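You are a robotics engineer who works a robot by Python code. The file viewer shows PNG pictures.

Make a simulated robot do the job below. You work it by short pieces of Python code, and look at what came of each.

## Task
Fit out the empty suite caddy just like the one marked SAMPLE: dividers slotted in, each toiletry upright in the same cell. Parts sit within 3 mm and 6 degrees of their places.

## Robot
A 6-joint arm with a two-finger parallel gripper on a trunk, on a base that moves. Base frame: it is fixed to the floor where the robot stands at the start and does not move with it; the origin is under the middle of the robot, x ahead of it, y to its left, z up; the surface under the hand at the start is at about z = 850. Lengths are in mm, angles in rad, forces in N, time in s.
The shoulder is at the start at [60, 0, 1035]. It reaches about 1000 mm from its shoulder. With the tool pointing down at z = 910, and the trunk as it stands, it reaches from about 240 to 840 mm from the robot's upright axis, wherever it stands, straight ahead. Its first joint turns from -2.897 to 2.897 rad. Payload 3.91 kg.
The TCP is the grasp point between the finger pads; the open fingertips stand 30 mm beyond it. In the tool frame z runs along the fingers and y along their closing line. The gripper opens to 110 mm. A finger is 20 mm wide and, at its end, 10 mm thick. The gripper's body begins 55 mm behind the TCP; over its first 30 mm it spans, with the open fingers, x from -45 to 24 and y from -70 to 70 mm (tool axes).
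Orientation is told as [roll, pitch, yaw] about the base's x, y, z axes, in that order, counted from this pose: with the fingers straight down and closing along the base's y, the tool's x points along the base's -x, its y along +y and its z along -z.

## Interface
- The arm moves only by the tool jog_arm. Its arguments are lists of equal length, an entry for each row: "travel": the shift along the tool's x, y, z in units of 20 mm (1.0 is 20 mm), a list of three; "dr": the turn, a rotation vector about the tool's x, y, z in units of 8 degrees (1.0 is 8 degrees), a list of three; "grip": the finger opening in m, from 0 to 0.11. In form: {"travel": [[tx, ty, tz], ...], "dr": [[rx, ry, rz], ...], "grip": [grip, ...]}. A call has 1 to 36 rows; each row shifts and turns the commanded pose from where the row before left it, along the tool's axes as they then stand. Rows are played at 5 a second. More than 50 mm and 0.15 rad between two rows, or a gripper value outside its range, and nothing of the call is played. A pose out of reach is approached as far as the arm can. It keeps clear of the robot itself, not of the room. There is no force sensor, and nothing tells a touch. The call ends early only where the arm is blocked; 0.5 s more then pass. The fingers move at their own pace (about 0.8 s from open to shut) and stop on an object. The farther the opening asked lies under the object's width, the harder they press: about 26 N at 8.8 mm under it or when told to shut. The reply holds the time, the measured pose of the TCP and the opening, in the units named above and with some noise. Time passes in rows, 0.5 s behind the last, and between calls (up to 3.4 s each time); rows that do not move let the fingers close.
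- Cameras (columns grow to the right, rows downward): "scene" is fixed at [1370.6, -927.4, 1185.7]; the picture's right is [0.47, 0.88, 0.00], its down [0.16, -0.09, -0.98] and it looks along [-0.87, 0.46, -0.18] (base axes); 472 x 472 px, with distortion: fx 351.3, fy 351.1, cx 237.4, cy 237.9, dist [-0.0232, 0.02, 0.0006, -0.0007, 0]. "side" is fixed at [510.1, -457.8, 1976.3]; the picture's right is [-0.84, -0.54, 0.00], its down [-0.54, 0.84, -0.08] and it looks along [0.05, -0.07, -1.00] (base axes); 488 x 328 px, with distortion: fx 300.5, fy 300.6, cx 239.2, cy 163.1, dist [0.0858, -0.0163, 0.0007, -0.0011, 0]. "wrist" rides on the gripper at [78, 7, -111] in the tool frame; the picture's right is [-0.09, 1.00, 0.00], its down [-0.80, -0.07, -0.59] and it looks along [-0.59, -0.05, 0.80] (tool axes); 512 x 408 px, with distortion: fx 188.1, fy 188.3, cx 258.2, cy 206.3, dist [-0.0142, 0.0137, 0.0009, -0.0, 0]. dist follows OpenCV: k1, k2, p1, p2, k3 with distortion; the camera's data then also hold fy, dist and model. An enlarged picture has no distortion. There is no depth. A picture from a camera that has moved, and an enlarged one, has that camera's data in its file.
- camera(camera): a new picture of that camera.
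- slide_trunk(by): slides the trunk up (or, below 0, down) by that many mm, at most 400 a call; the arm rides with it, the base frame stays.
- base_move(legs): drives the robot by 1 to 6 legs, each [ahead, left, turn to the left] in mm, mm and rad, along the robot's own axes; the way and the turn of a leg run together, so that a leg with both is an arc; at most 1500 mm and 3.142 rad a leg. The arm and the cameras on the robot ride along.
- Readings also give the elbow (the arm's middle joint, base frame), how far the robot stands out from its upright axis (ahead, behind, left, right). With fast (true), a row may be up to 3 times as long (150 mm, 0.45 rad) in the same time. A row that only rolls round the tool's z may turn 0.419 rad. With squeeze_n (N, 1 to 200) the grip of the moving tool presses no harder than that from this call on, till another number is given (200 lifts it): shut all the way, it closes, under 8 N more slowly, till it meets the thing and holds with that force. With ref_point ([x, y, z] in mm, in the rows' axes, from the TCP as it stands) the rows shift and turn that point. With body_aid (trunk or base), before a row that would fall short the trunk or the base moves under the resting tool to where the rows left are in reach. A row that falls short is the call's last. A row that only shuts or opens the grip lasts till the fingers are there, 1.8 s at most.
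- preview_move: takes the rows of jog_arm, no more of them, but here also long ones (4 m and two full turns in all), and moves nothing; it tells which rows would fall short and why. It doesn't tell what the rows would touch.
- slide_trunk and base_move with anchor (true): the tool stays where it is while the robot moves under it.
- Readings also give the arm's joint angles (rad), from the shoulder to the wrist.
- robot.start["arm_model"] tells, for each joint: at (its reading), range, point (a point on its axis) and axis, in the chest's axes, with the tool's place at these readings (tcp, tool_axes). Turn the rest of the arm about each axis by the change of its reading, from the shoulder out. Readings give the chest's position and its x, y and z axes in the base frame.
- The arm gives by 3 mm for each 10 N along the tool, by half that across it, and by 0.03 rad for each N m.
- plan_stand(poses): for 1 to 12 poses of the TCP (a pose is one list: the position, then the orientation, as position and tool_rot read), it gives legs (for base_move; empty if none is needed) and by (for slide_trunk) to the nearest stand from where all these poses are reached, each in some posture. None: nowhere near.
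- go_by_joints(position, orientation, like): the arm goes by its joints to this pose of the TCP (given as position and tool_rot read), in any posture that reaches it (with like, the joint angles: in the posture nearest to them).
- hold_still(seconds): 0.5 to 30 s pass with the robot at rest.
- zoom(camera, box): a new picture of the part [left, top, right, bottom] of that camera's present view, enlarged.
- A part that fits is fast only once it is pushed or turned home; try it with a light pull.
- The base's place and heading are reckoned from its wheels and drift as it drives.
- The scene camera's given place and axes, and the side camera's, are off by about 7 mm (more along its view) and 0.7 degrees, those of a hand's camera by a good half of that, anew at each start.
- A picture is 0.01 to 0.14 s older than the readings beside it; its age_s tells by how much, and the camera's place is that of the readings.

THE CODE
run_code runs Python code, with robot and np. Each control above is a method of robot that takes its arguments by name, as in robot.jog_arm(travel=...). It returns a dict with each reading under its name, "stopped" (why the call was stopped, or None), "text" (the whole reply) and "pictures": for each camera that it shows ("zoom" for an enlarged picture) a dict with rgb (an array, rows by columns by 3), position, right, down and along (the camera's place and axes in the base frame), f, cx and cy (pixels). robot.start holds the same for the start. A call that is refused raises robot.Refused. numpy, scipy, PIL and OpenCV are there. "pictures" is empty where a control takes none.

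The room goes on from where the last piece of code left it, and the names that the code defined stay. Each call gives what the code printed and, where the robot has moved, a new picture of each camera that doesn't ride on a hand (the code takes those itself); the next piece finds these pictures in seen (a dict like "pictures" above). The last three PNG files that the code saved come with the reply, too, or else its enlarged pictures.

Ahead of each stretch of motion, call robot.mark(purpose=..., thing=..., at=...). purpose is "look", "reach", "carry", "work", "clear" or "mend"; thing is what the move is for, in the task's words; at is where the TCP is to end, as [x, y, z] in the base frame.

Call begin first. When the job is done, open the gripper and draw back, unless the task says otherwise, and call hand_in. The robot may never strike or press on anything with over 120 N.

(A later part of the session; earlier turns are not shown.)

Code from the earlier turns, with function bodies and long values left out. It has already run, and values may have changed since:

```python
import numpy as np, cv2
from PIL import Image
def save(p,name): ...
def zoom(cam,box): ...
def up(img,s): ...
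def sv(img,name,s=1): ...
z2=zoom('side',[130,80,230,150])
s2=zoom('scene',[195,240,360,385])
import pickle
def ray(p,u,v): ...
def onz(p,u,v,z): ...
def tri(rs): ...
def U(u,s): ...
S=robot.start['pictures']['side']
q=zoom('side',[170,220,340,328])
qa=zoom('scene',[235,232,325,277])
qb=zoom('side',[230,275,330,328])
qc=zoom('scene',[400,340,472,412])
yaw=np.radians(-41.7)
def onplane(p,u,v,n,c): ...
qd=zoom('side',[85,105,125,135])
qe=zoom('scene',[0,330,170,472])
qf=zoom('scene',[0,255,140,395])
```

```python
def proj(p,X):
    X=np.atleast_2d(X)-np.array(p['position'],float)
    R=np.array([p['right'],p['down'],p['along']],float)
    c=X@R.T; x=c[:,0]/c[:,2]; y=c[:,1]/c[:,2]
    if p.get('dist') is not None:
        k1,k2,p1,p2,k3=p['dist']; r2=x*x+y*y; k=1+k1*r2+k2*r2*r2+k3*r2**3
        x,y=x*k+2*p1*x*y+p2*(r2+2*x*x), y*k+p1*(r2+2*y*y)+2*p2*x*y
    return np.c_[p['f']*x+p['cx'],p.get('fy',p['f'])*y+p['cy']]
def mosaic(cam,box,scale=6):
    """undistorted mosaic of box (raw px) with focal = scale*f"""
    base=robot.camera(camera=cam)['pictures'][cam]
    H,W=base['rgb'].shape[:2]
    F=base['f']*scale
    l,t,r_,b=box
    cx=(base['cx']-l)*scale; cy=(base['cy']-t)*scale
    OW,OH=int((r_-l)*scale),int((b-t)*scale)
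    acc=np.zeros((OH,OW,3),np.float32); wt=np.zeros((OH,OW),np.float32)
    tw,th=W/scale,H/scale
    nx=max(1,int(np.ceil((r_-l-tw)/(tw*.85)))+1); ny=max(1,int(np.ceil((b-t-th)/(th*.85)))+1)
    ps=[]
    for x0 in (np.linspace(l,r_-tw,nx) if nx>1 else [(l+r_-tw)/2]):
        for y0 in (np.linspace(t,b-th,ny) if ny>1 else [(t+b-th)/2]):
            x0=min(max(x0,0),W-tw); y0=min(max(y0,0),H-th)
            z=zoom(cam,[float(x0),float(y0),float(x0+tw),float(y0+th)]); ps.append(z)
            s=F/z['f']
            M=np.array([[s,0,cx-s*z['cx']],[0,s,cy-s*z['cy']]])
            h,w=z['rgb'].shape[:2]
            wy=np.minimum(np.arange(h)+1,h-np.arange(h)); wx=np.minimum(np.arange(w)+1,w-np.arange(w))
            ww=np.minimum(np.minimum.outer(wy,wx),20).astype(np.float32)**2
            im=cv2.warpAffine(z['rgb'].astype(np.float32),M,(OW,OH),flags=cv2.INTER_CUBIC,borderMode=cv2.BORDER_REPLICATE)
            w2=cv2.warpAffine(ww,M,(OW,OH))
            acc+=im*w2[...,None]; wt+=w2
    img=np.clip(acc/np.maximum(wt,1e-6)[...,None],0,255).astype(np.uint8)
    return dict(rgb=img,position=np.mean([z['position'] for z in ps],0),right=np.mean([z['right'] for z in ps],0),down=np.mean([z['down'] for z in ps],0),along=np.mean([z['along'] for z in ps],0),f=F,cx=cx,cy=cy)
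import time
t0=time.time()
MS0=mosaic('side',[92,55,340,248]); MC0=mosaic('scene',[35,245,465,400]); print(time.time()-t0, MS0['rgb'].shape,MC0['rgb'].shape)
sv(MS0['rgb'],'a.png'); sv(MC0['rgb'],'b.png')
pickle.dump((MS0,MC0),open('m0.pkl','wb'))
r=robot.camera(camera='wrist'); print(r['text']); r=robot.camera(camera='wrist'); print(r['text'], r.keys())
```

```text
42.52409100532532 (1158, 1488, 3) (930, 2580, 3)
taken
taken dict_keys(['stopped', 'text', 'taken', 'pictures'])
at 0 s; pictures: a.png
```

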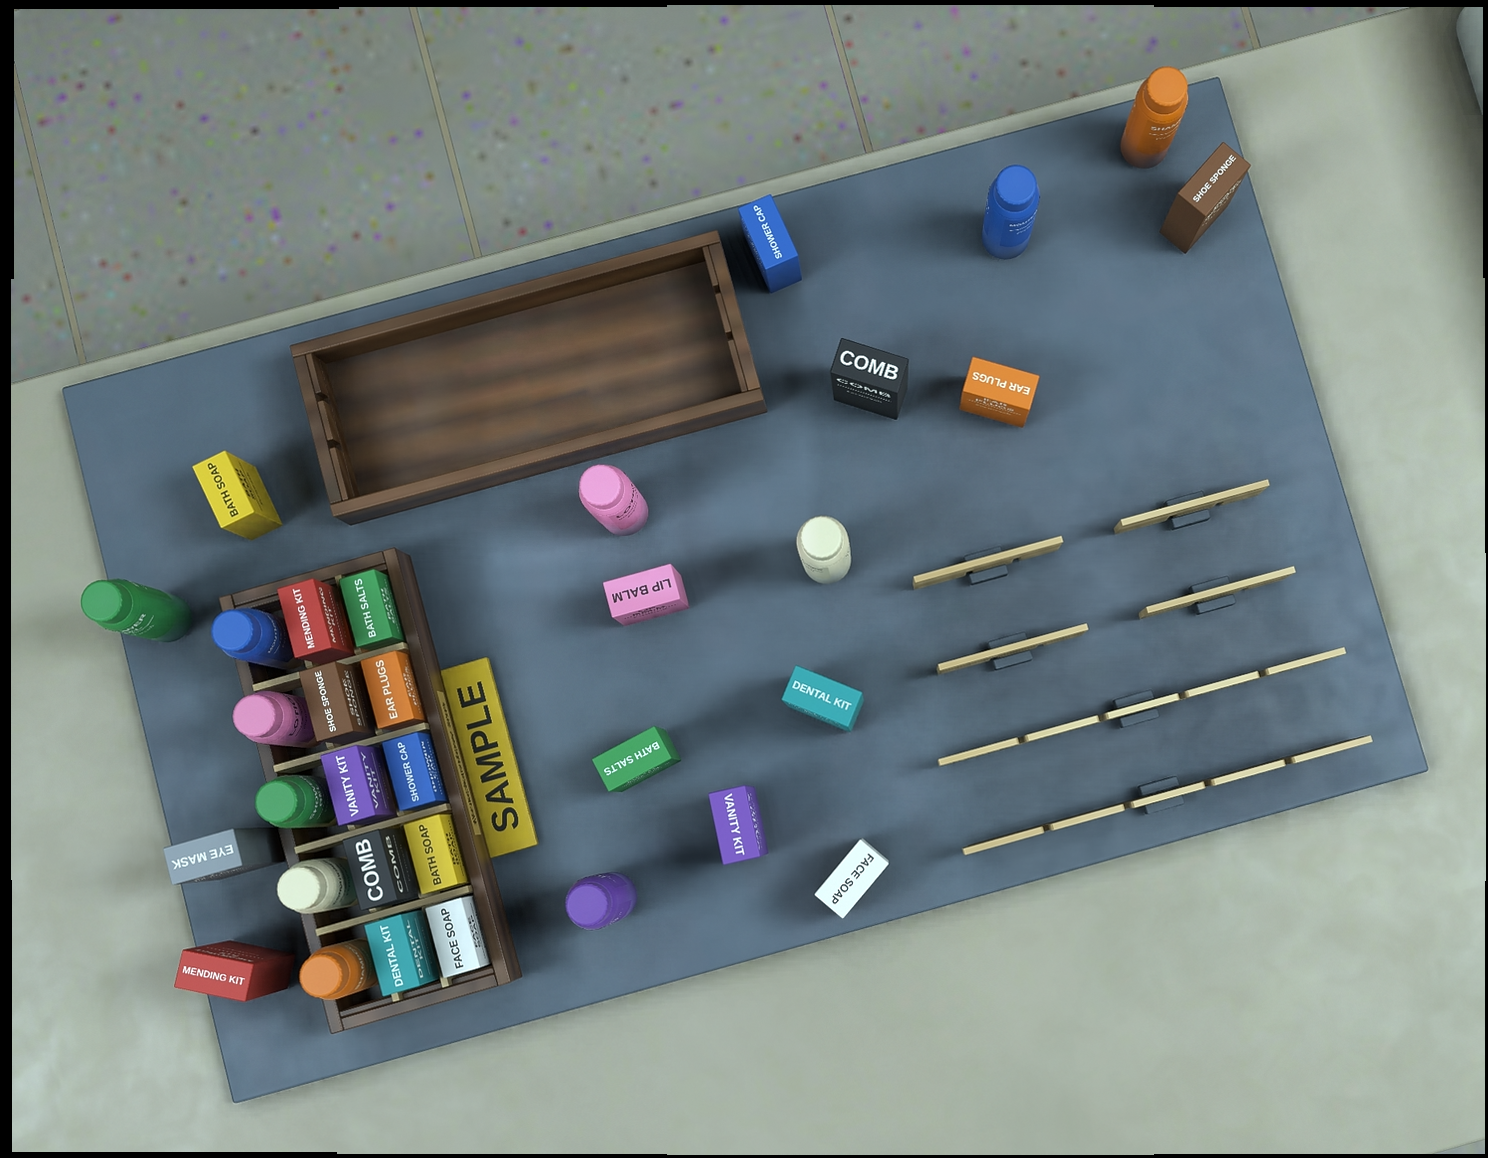

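```python
from PIL import ImageDraw
def crop(p,box,s,name=None,grid=None,pts=None,lines=None,gamma=1):
    l,t,r_,b=[int(v) for v in box]
    src=p['rgb']
    if gamma!=1: src=(255*(src/255.)**gamma).astype(np.uint8)
    im=Image.fromarray(src).crop((l,t,r_,b)).resize((int((r_-l)*s),int((b-t)*s)),Image.BICUBIC)
    d=ImageDraw.Draw(im)
    f=lambda u,v:((u-l+.5)*s-.5,(v-t+.5)*s-.5)
    if grid:
        for u in range((l//grid+1)*grid,r_,grid):
            x=f(u,0)[0]; d.line([(x,0),(x,8)],fill=(255,255,0)); d.text((x+2,8),str(u),fill=(255,255,0))
        for v in range((t//grid+1)*grid,b,grid):
            y=f(0,v)[1]; d.line([(0,y),(8,y)],fill=(255,255,0)); d.text((10,y-5),str(v),fill=(255,255,0))
    if lines is not None:
        for a,c in lines: d.line([f(*a),f(*c)],fill=(0,255,0))
    if pts is not None:
        for u,v in pts:
            x,y=f(u,v); d.line([(x-4,y),(x+4,y)],fill=(255,0,0)); d.line([(x,y-4),(x,y+4)],fill=(255,0,0))
    if name: im.save(name)
    return im
def tile(ims,name,cols=2):
    w=max(i.width for i in ims); h=max(i.height for i in ims); rows=(len(ims)+cols-1)//cols
    o=Image.new('RGB',(w*cols,h*rows))
    for k,i in enumerate(ims): o.paste(i,((k%cols)*w,(k//cols)*h))
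    o.save(name)
tile([crop(MS0,[280,330,380,530],6,grid=20,gamma=.7),crop(MS0,[680,222,780,422],6,grid=20,gamma=.7)],'a.png')
tile([crop(MC0,[985,365,1185,615],3.6,grid=20,gamma=.55),crop(MC0,[1765,415,1965,665],3.6,grid=20,gamma=.55)],'b.png')
crop(MC0,[570,110,1150,370],2.6,'c.png',grid=20,gamma=.7)
```

```text
at 0 s; pictures: a.png, b.png, c.png
```

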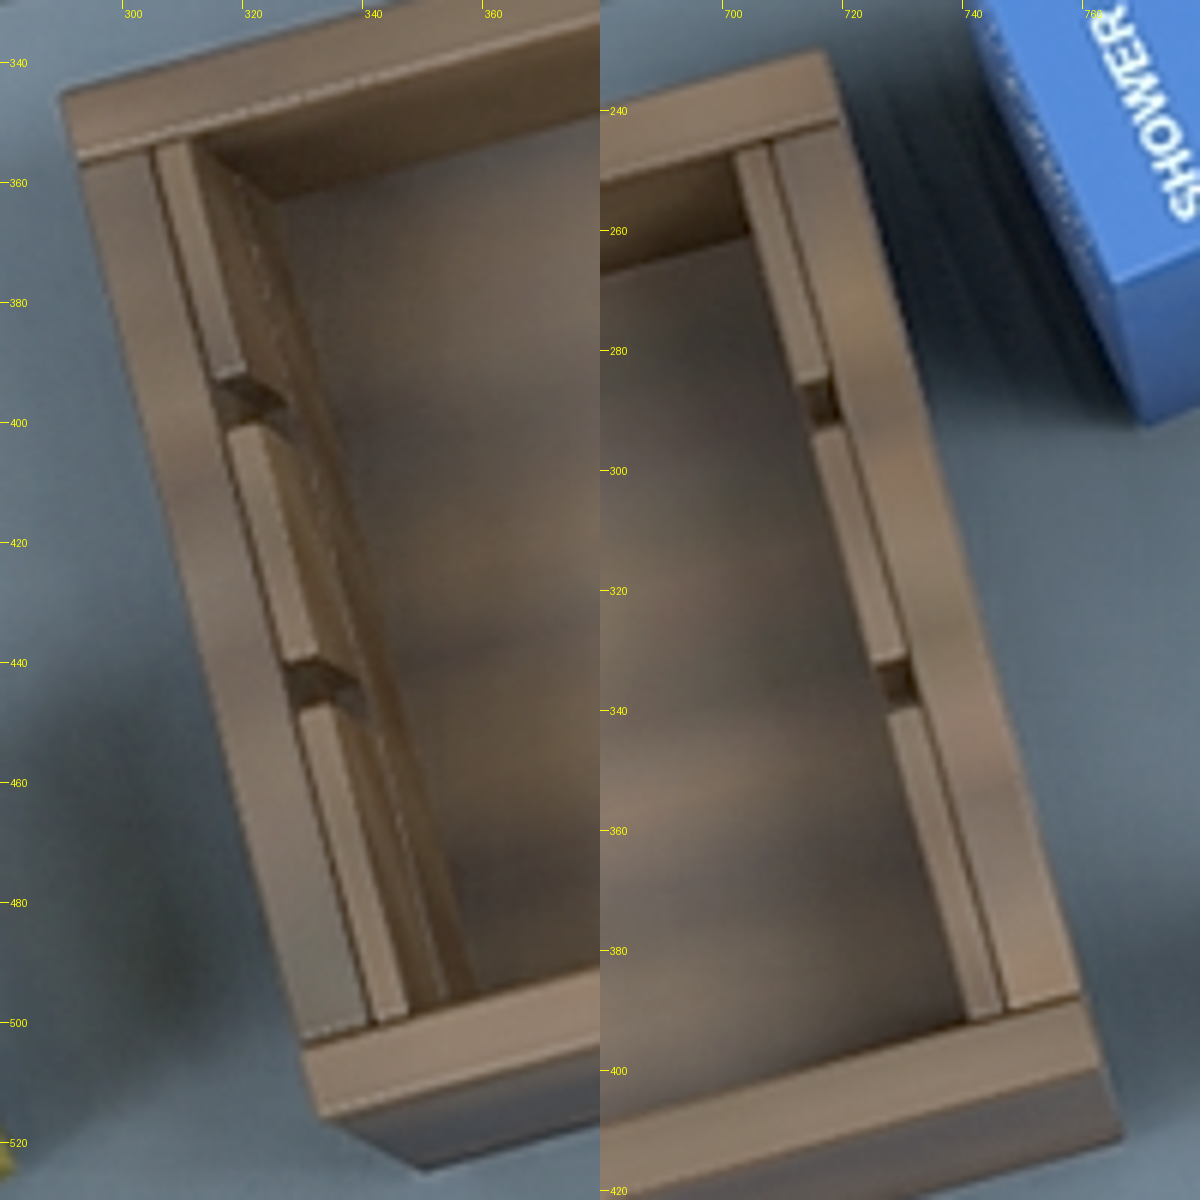

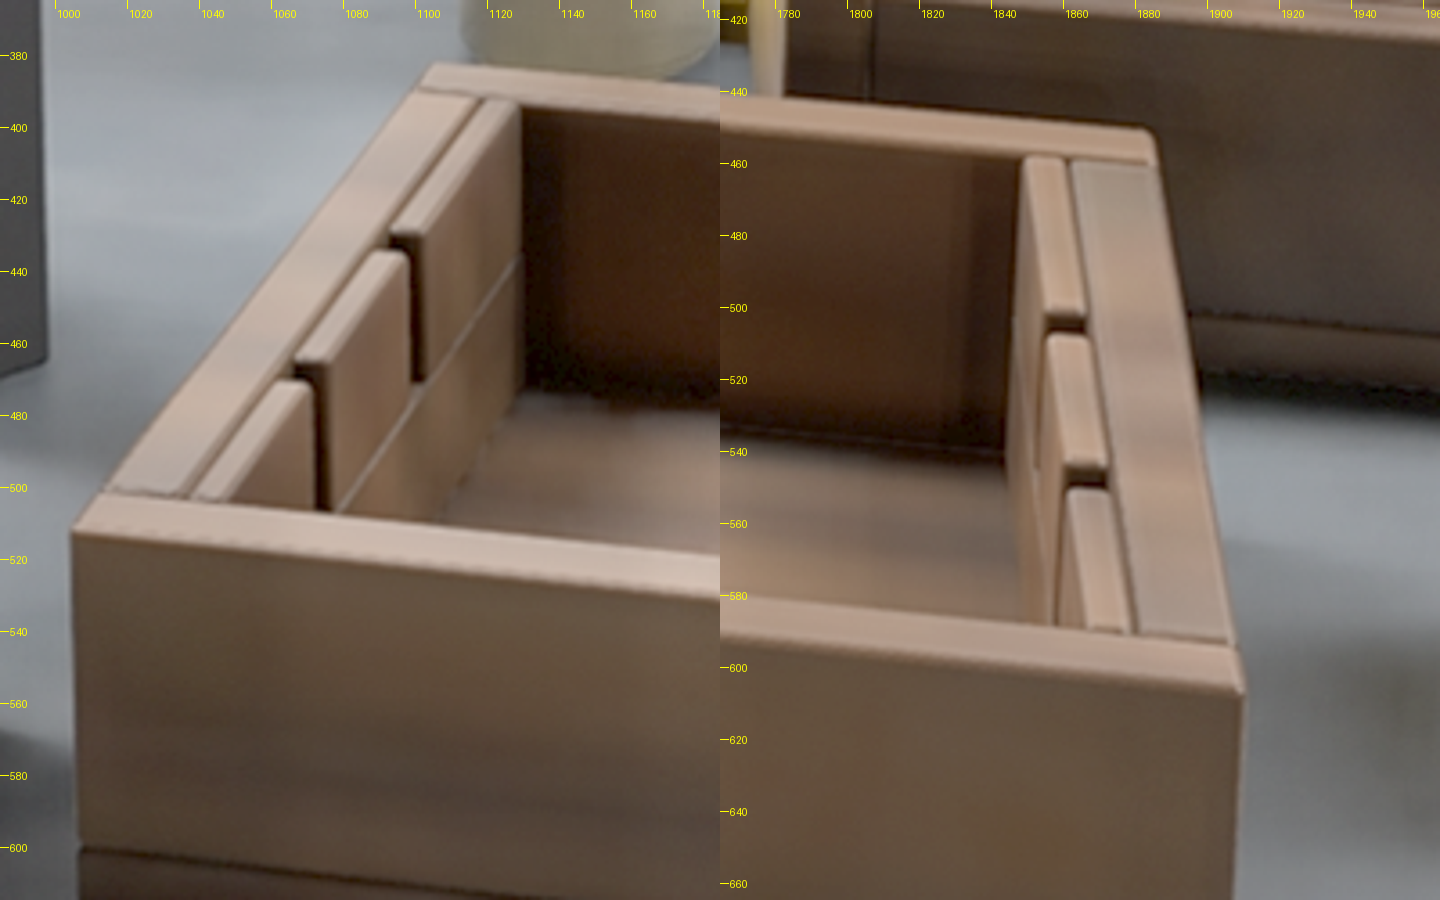

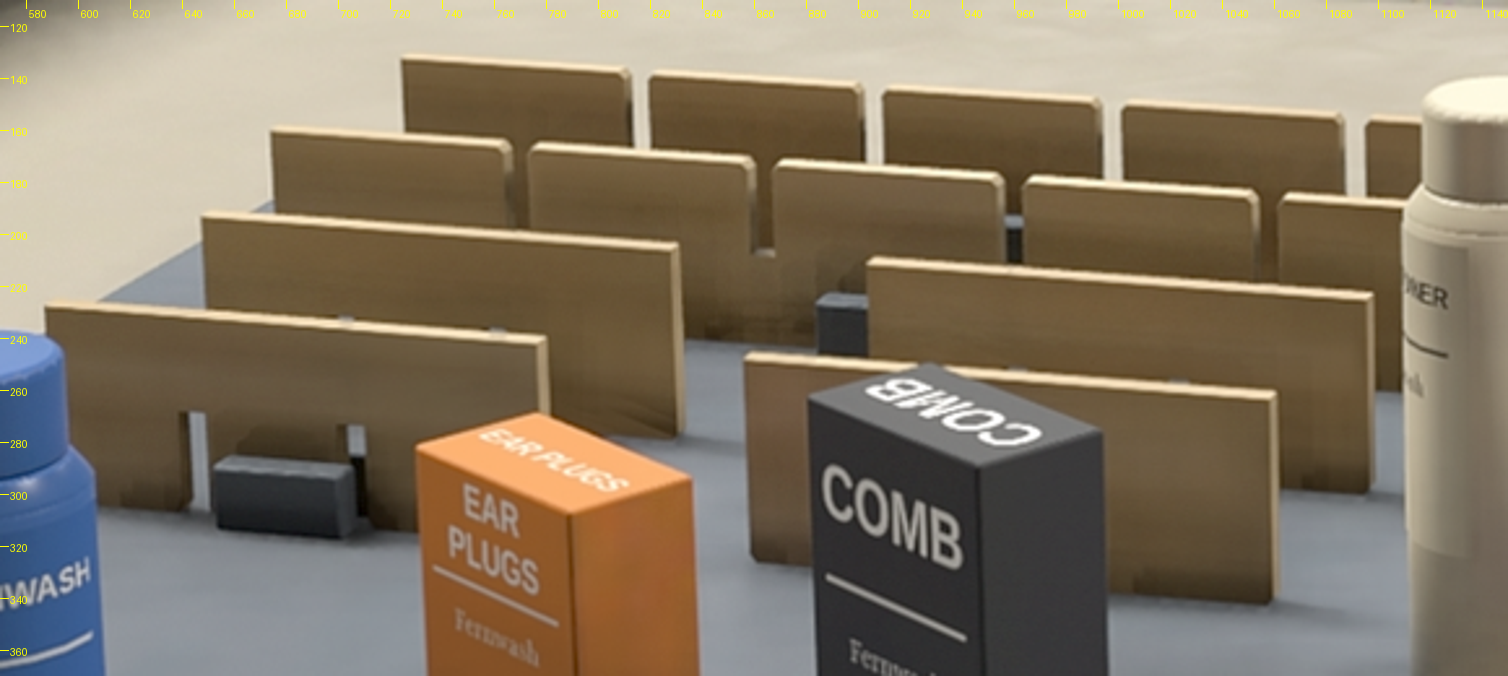

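```python
crop(MC0,[1720,90,2120,460],3.4,'a.png',grid=20,gamma=.6)
crop(MS0,[200,535,480,800],4.6,'b.png',grid=20,gamma=.7)
crop(MS0,[265,790,545,1045],4.6,'c.png',grid=20,gamma=.7)
```

```text
at 0 s; pictures: a.png, b.png, c.png
```

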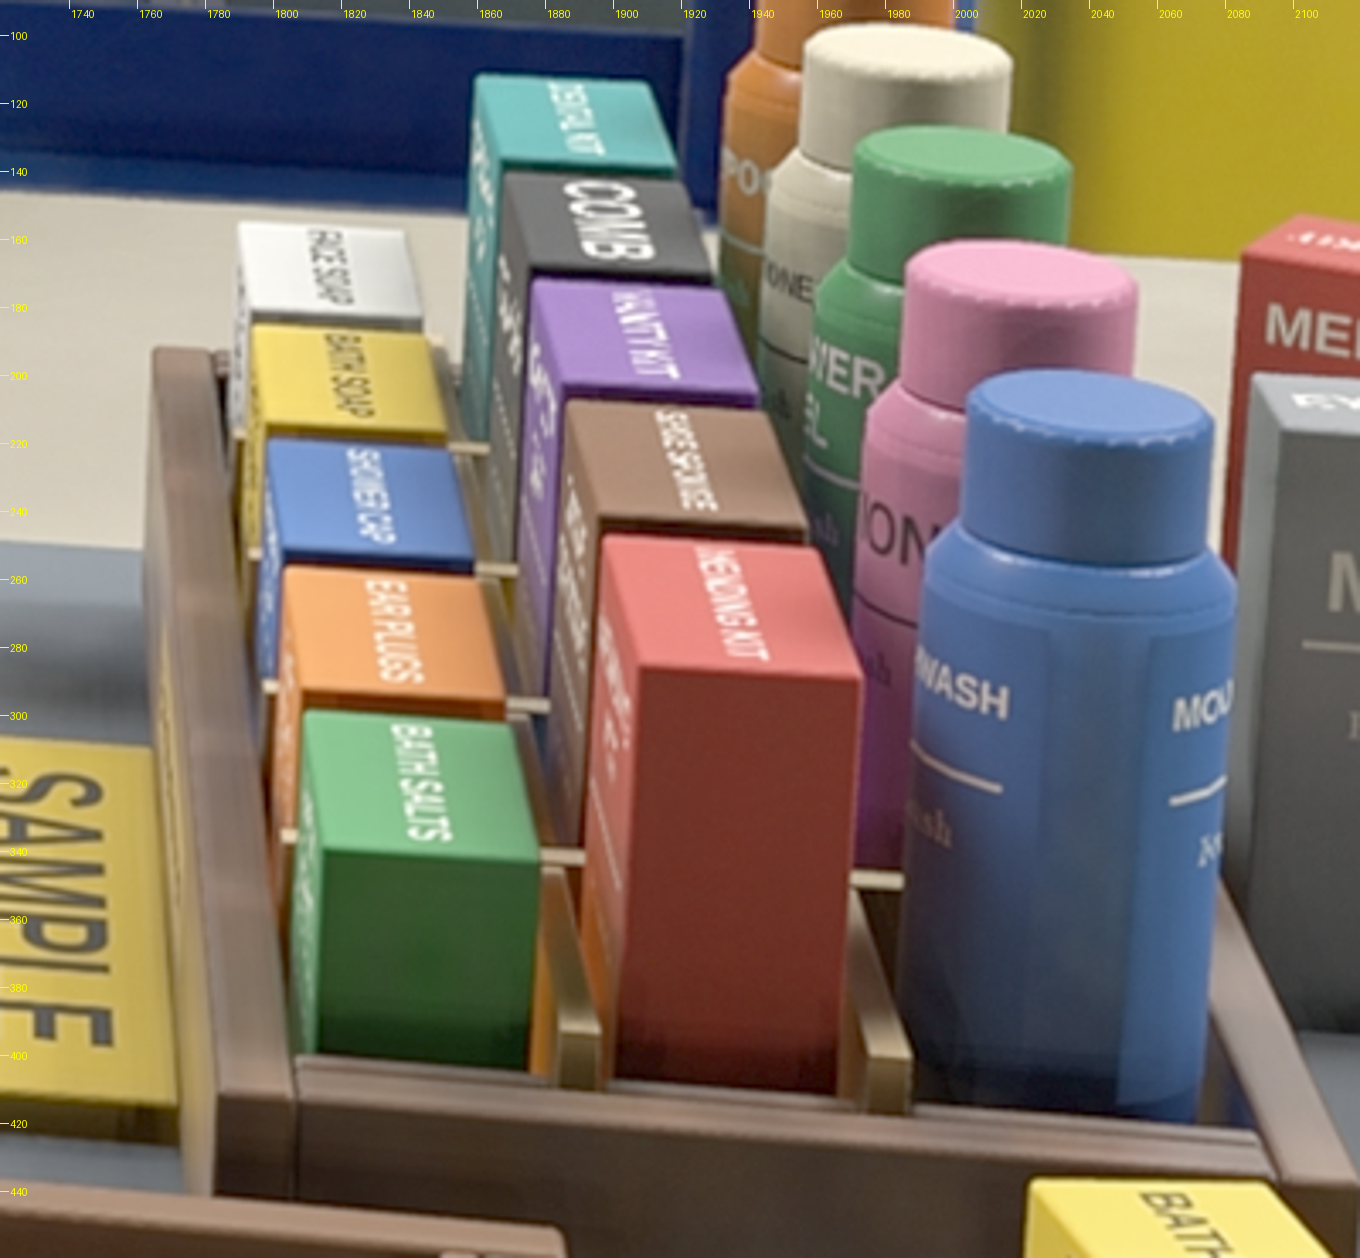

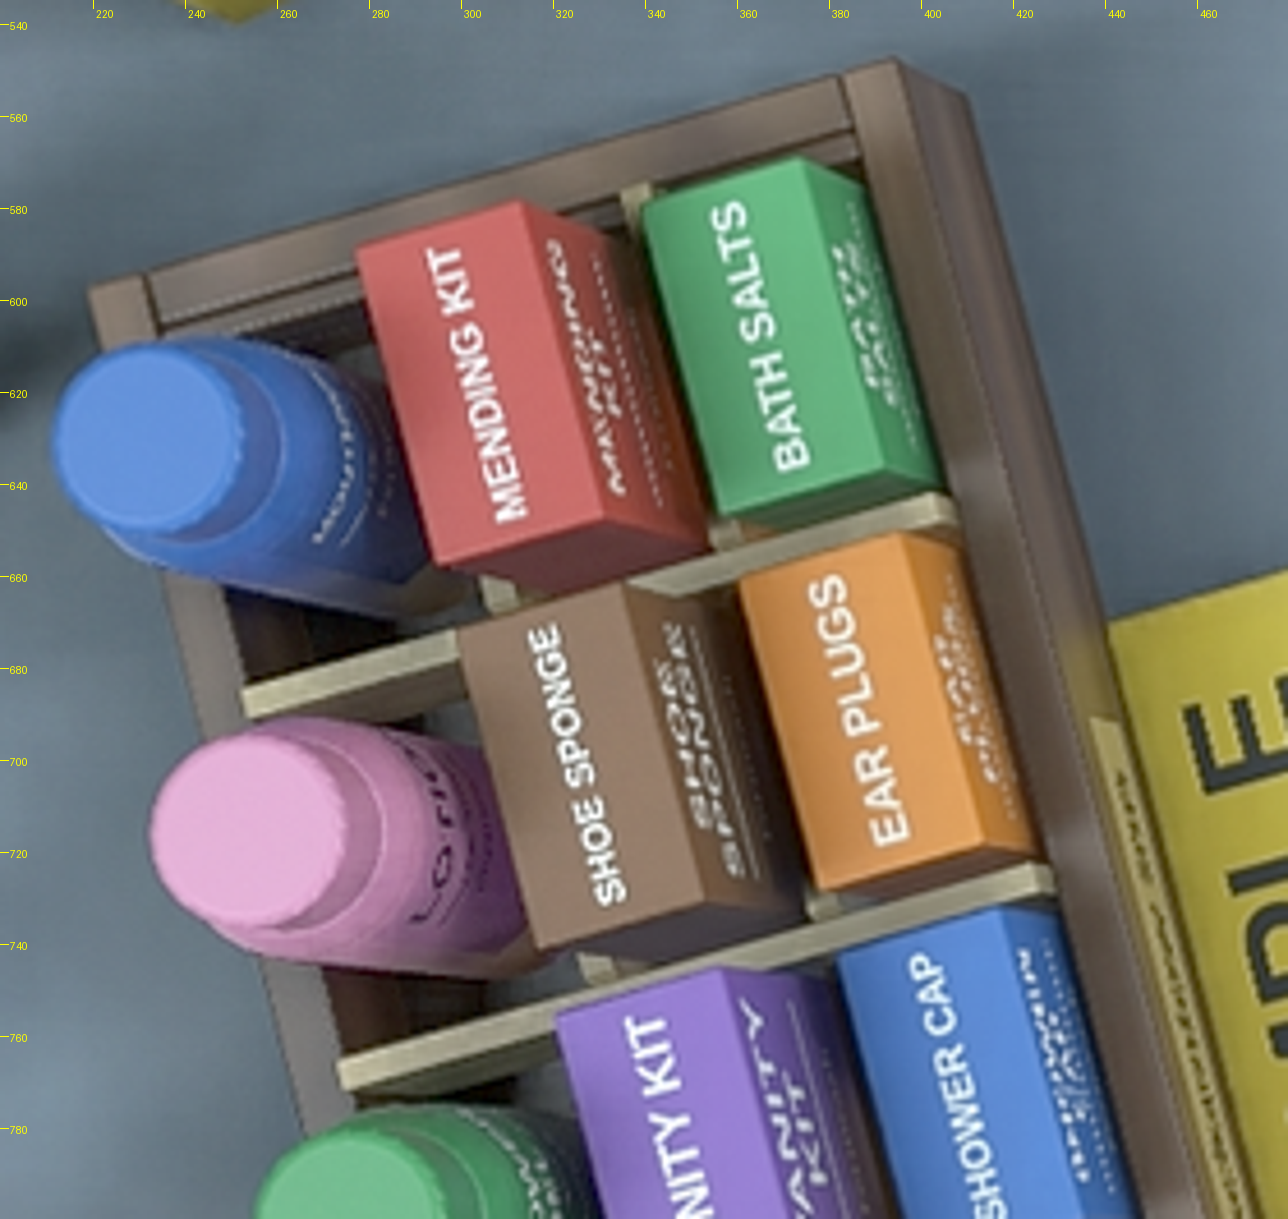

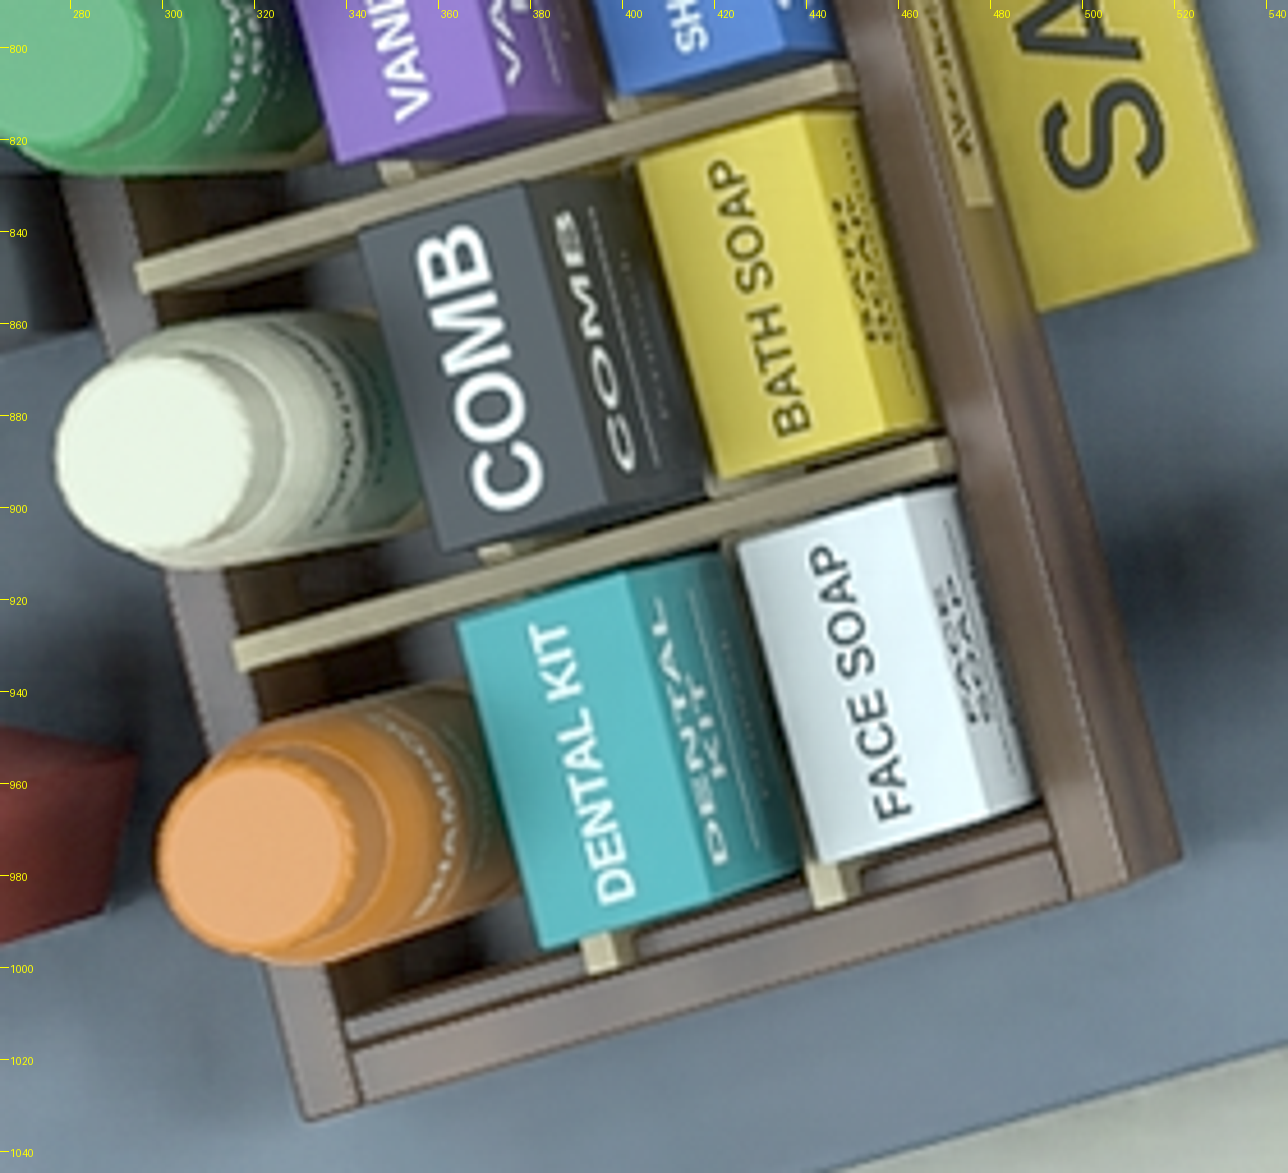

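```python
cs={'shower':(770,243),'comb':(870,378),'ear':(1000,392),'shoe':(1205,197),'bsoap':(237,494),'lip':(645,595),'dental':(822,698),'salts':(636,759),'vanity':(738,824),'face':(852,878),'eye':(215,855),'mend':(230,970)}
tile([crop(MS0,[u-60,v-60,u+60,v+60],3,grid=20) for u,v in cs.values()],'a.png',4)
crop(MC0,[0,60,1300,700],1.2,'b.png',grid=50,gamma=.8)
crop(MC0,[1100,50,2580,930],1.05,'c.png',grid=50,gamma=.8)
```

```text
at 0 s; pictures: a.png, b.png, c.png
```

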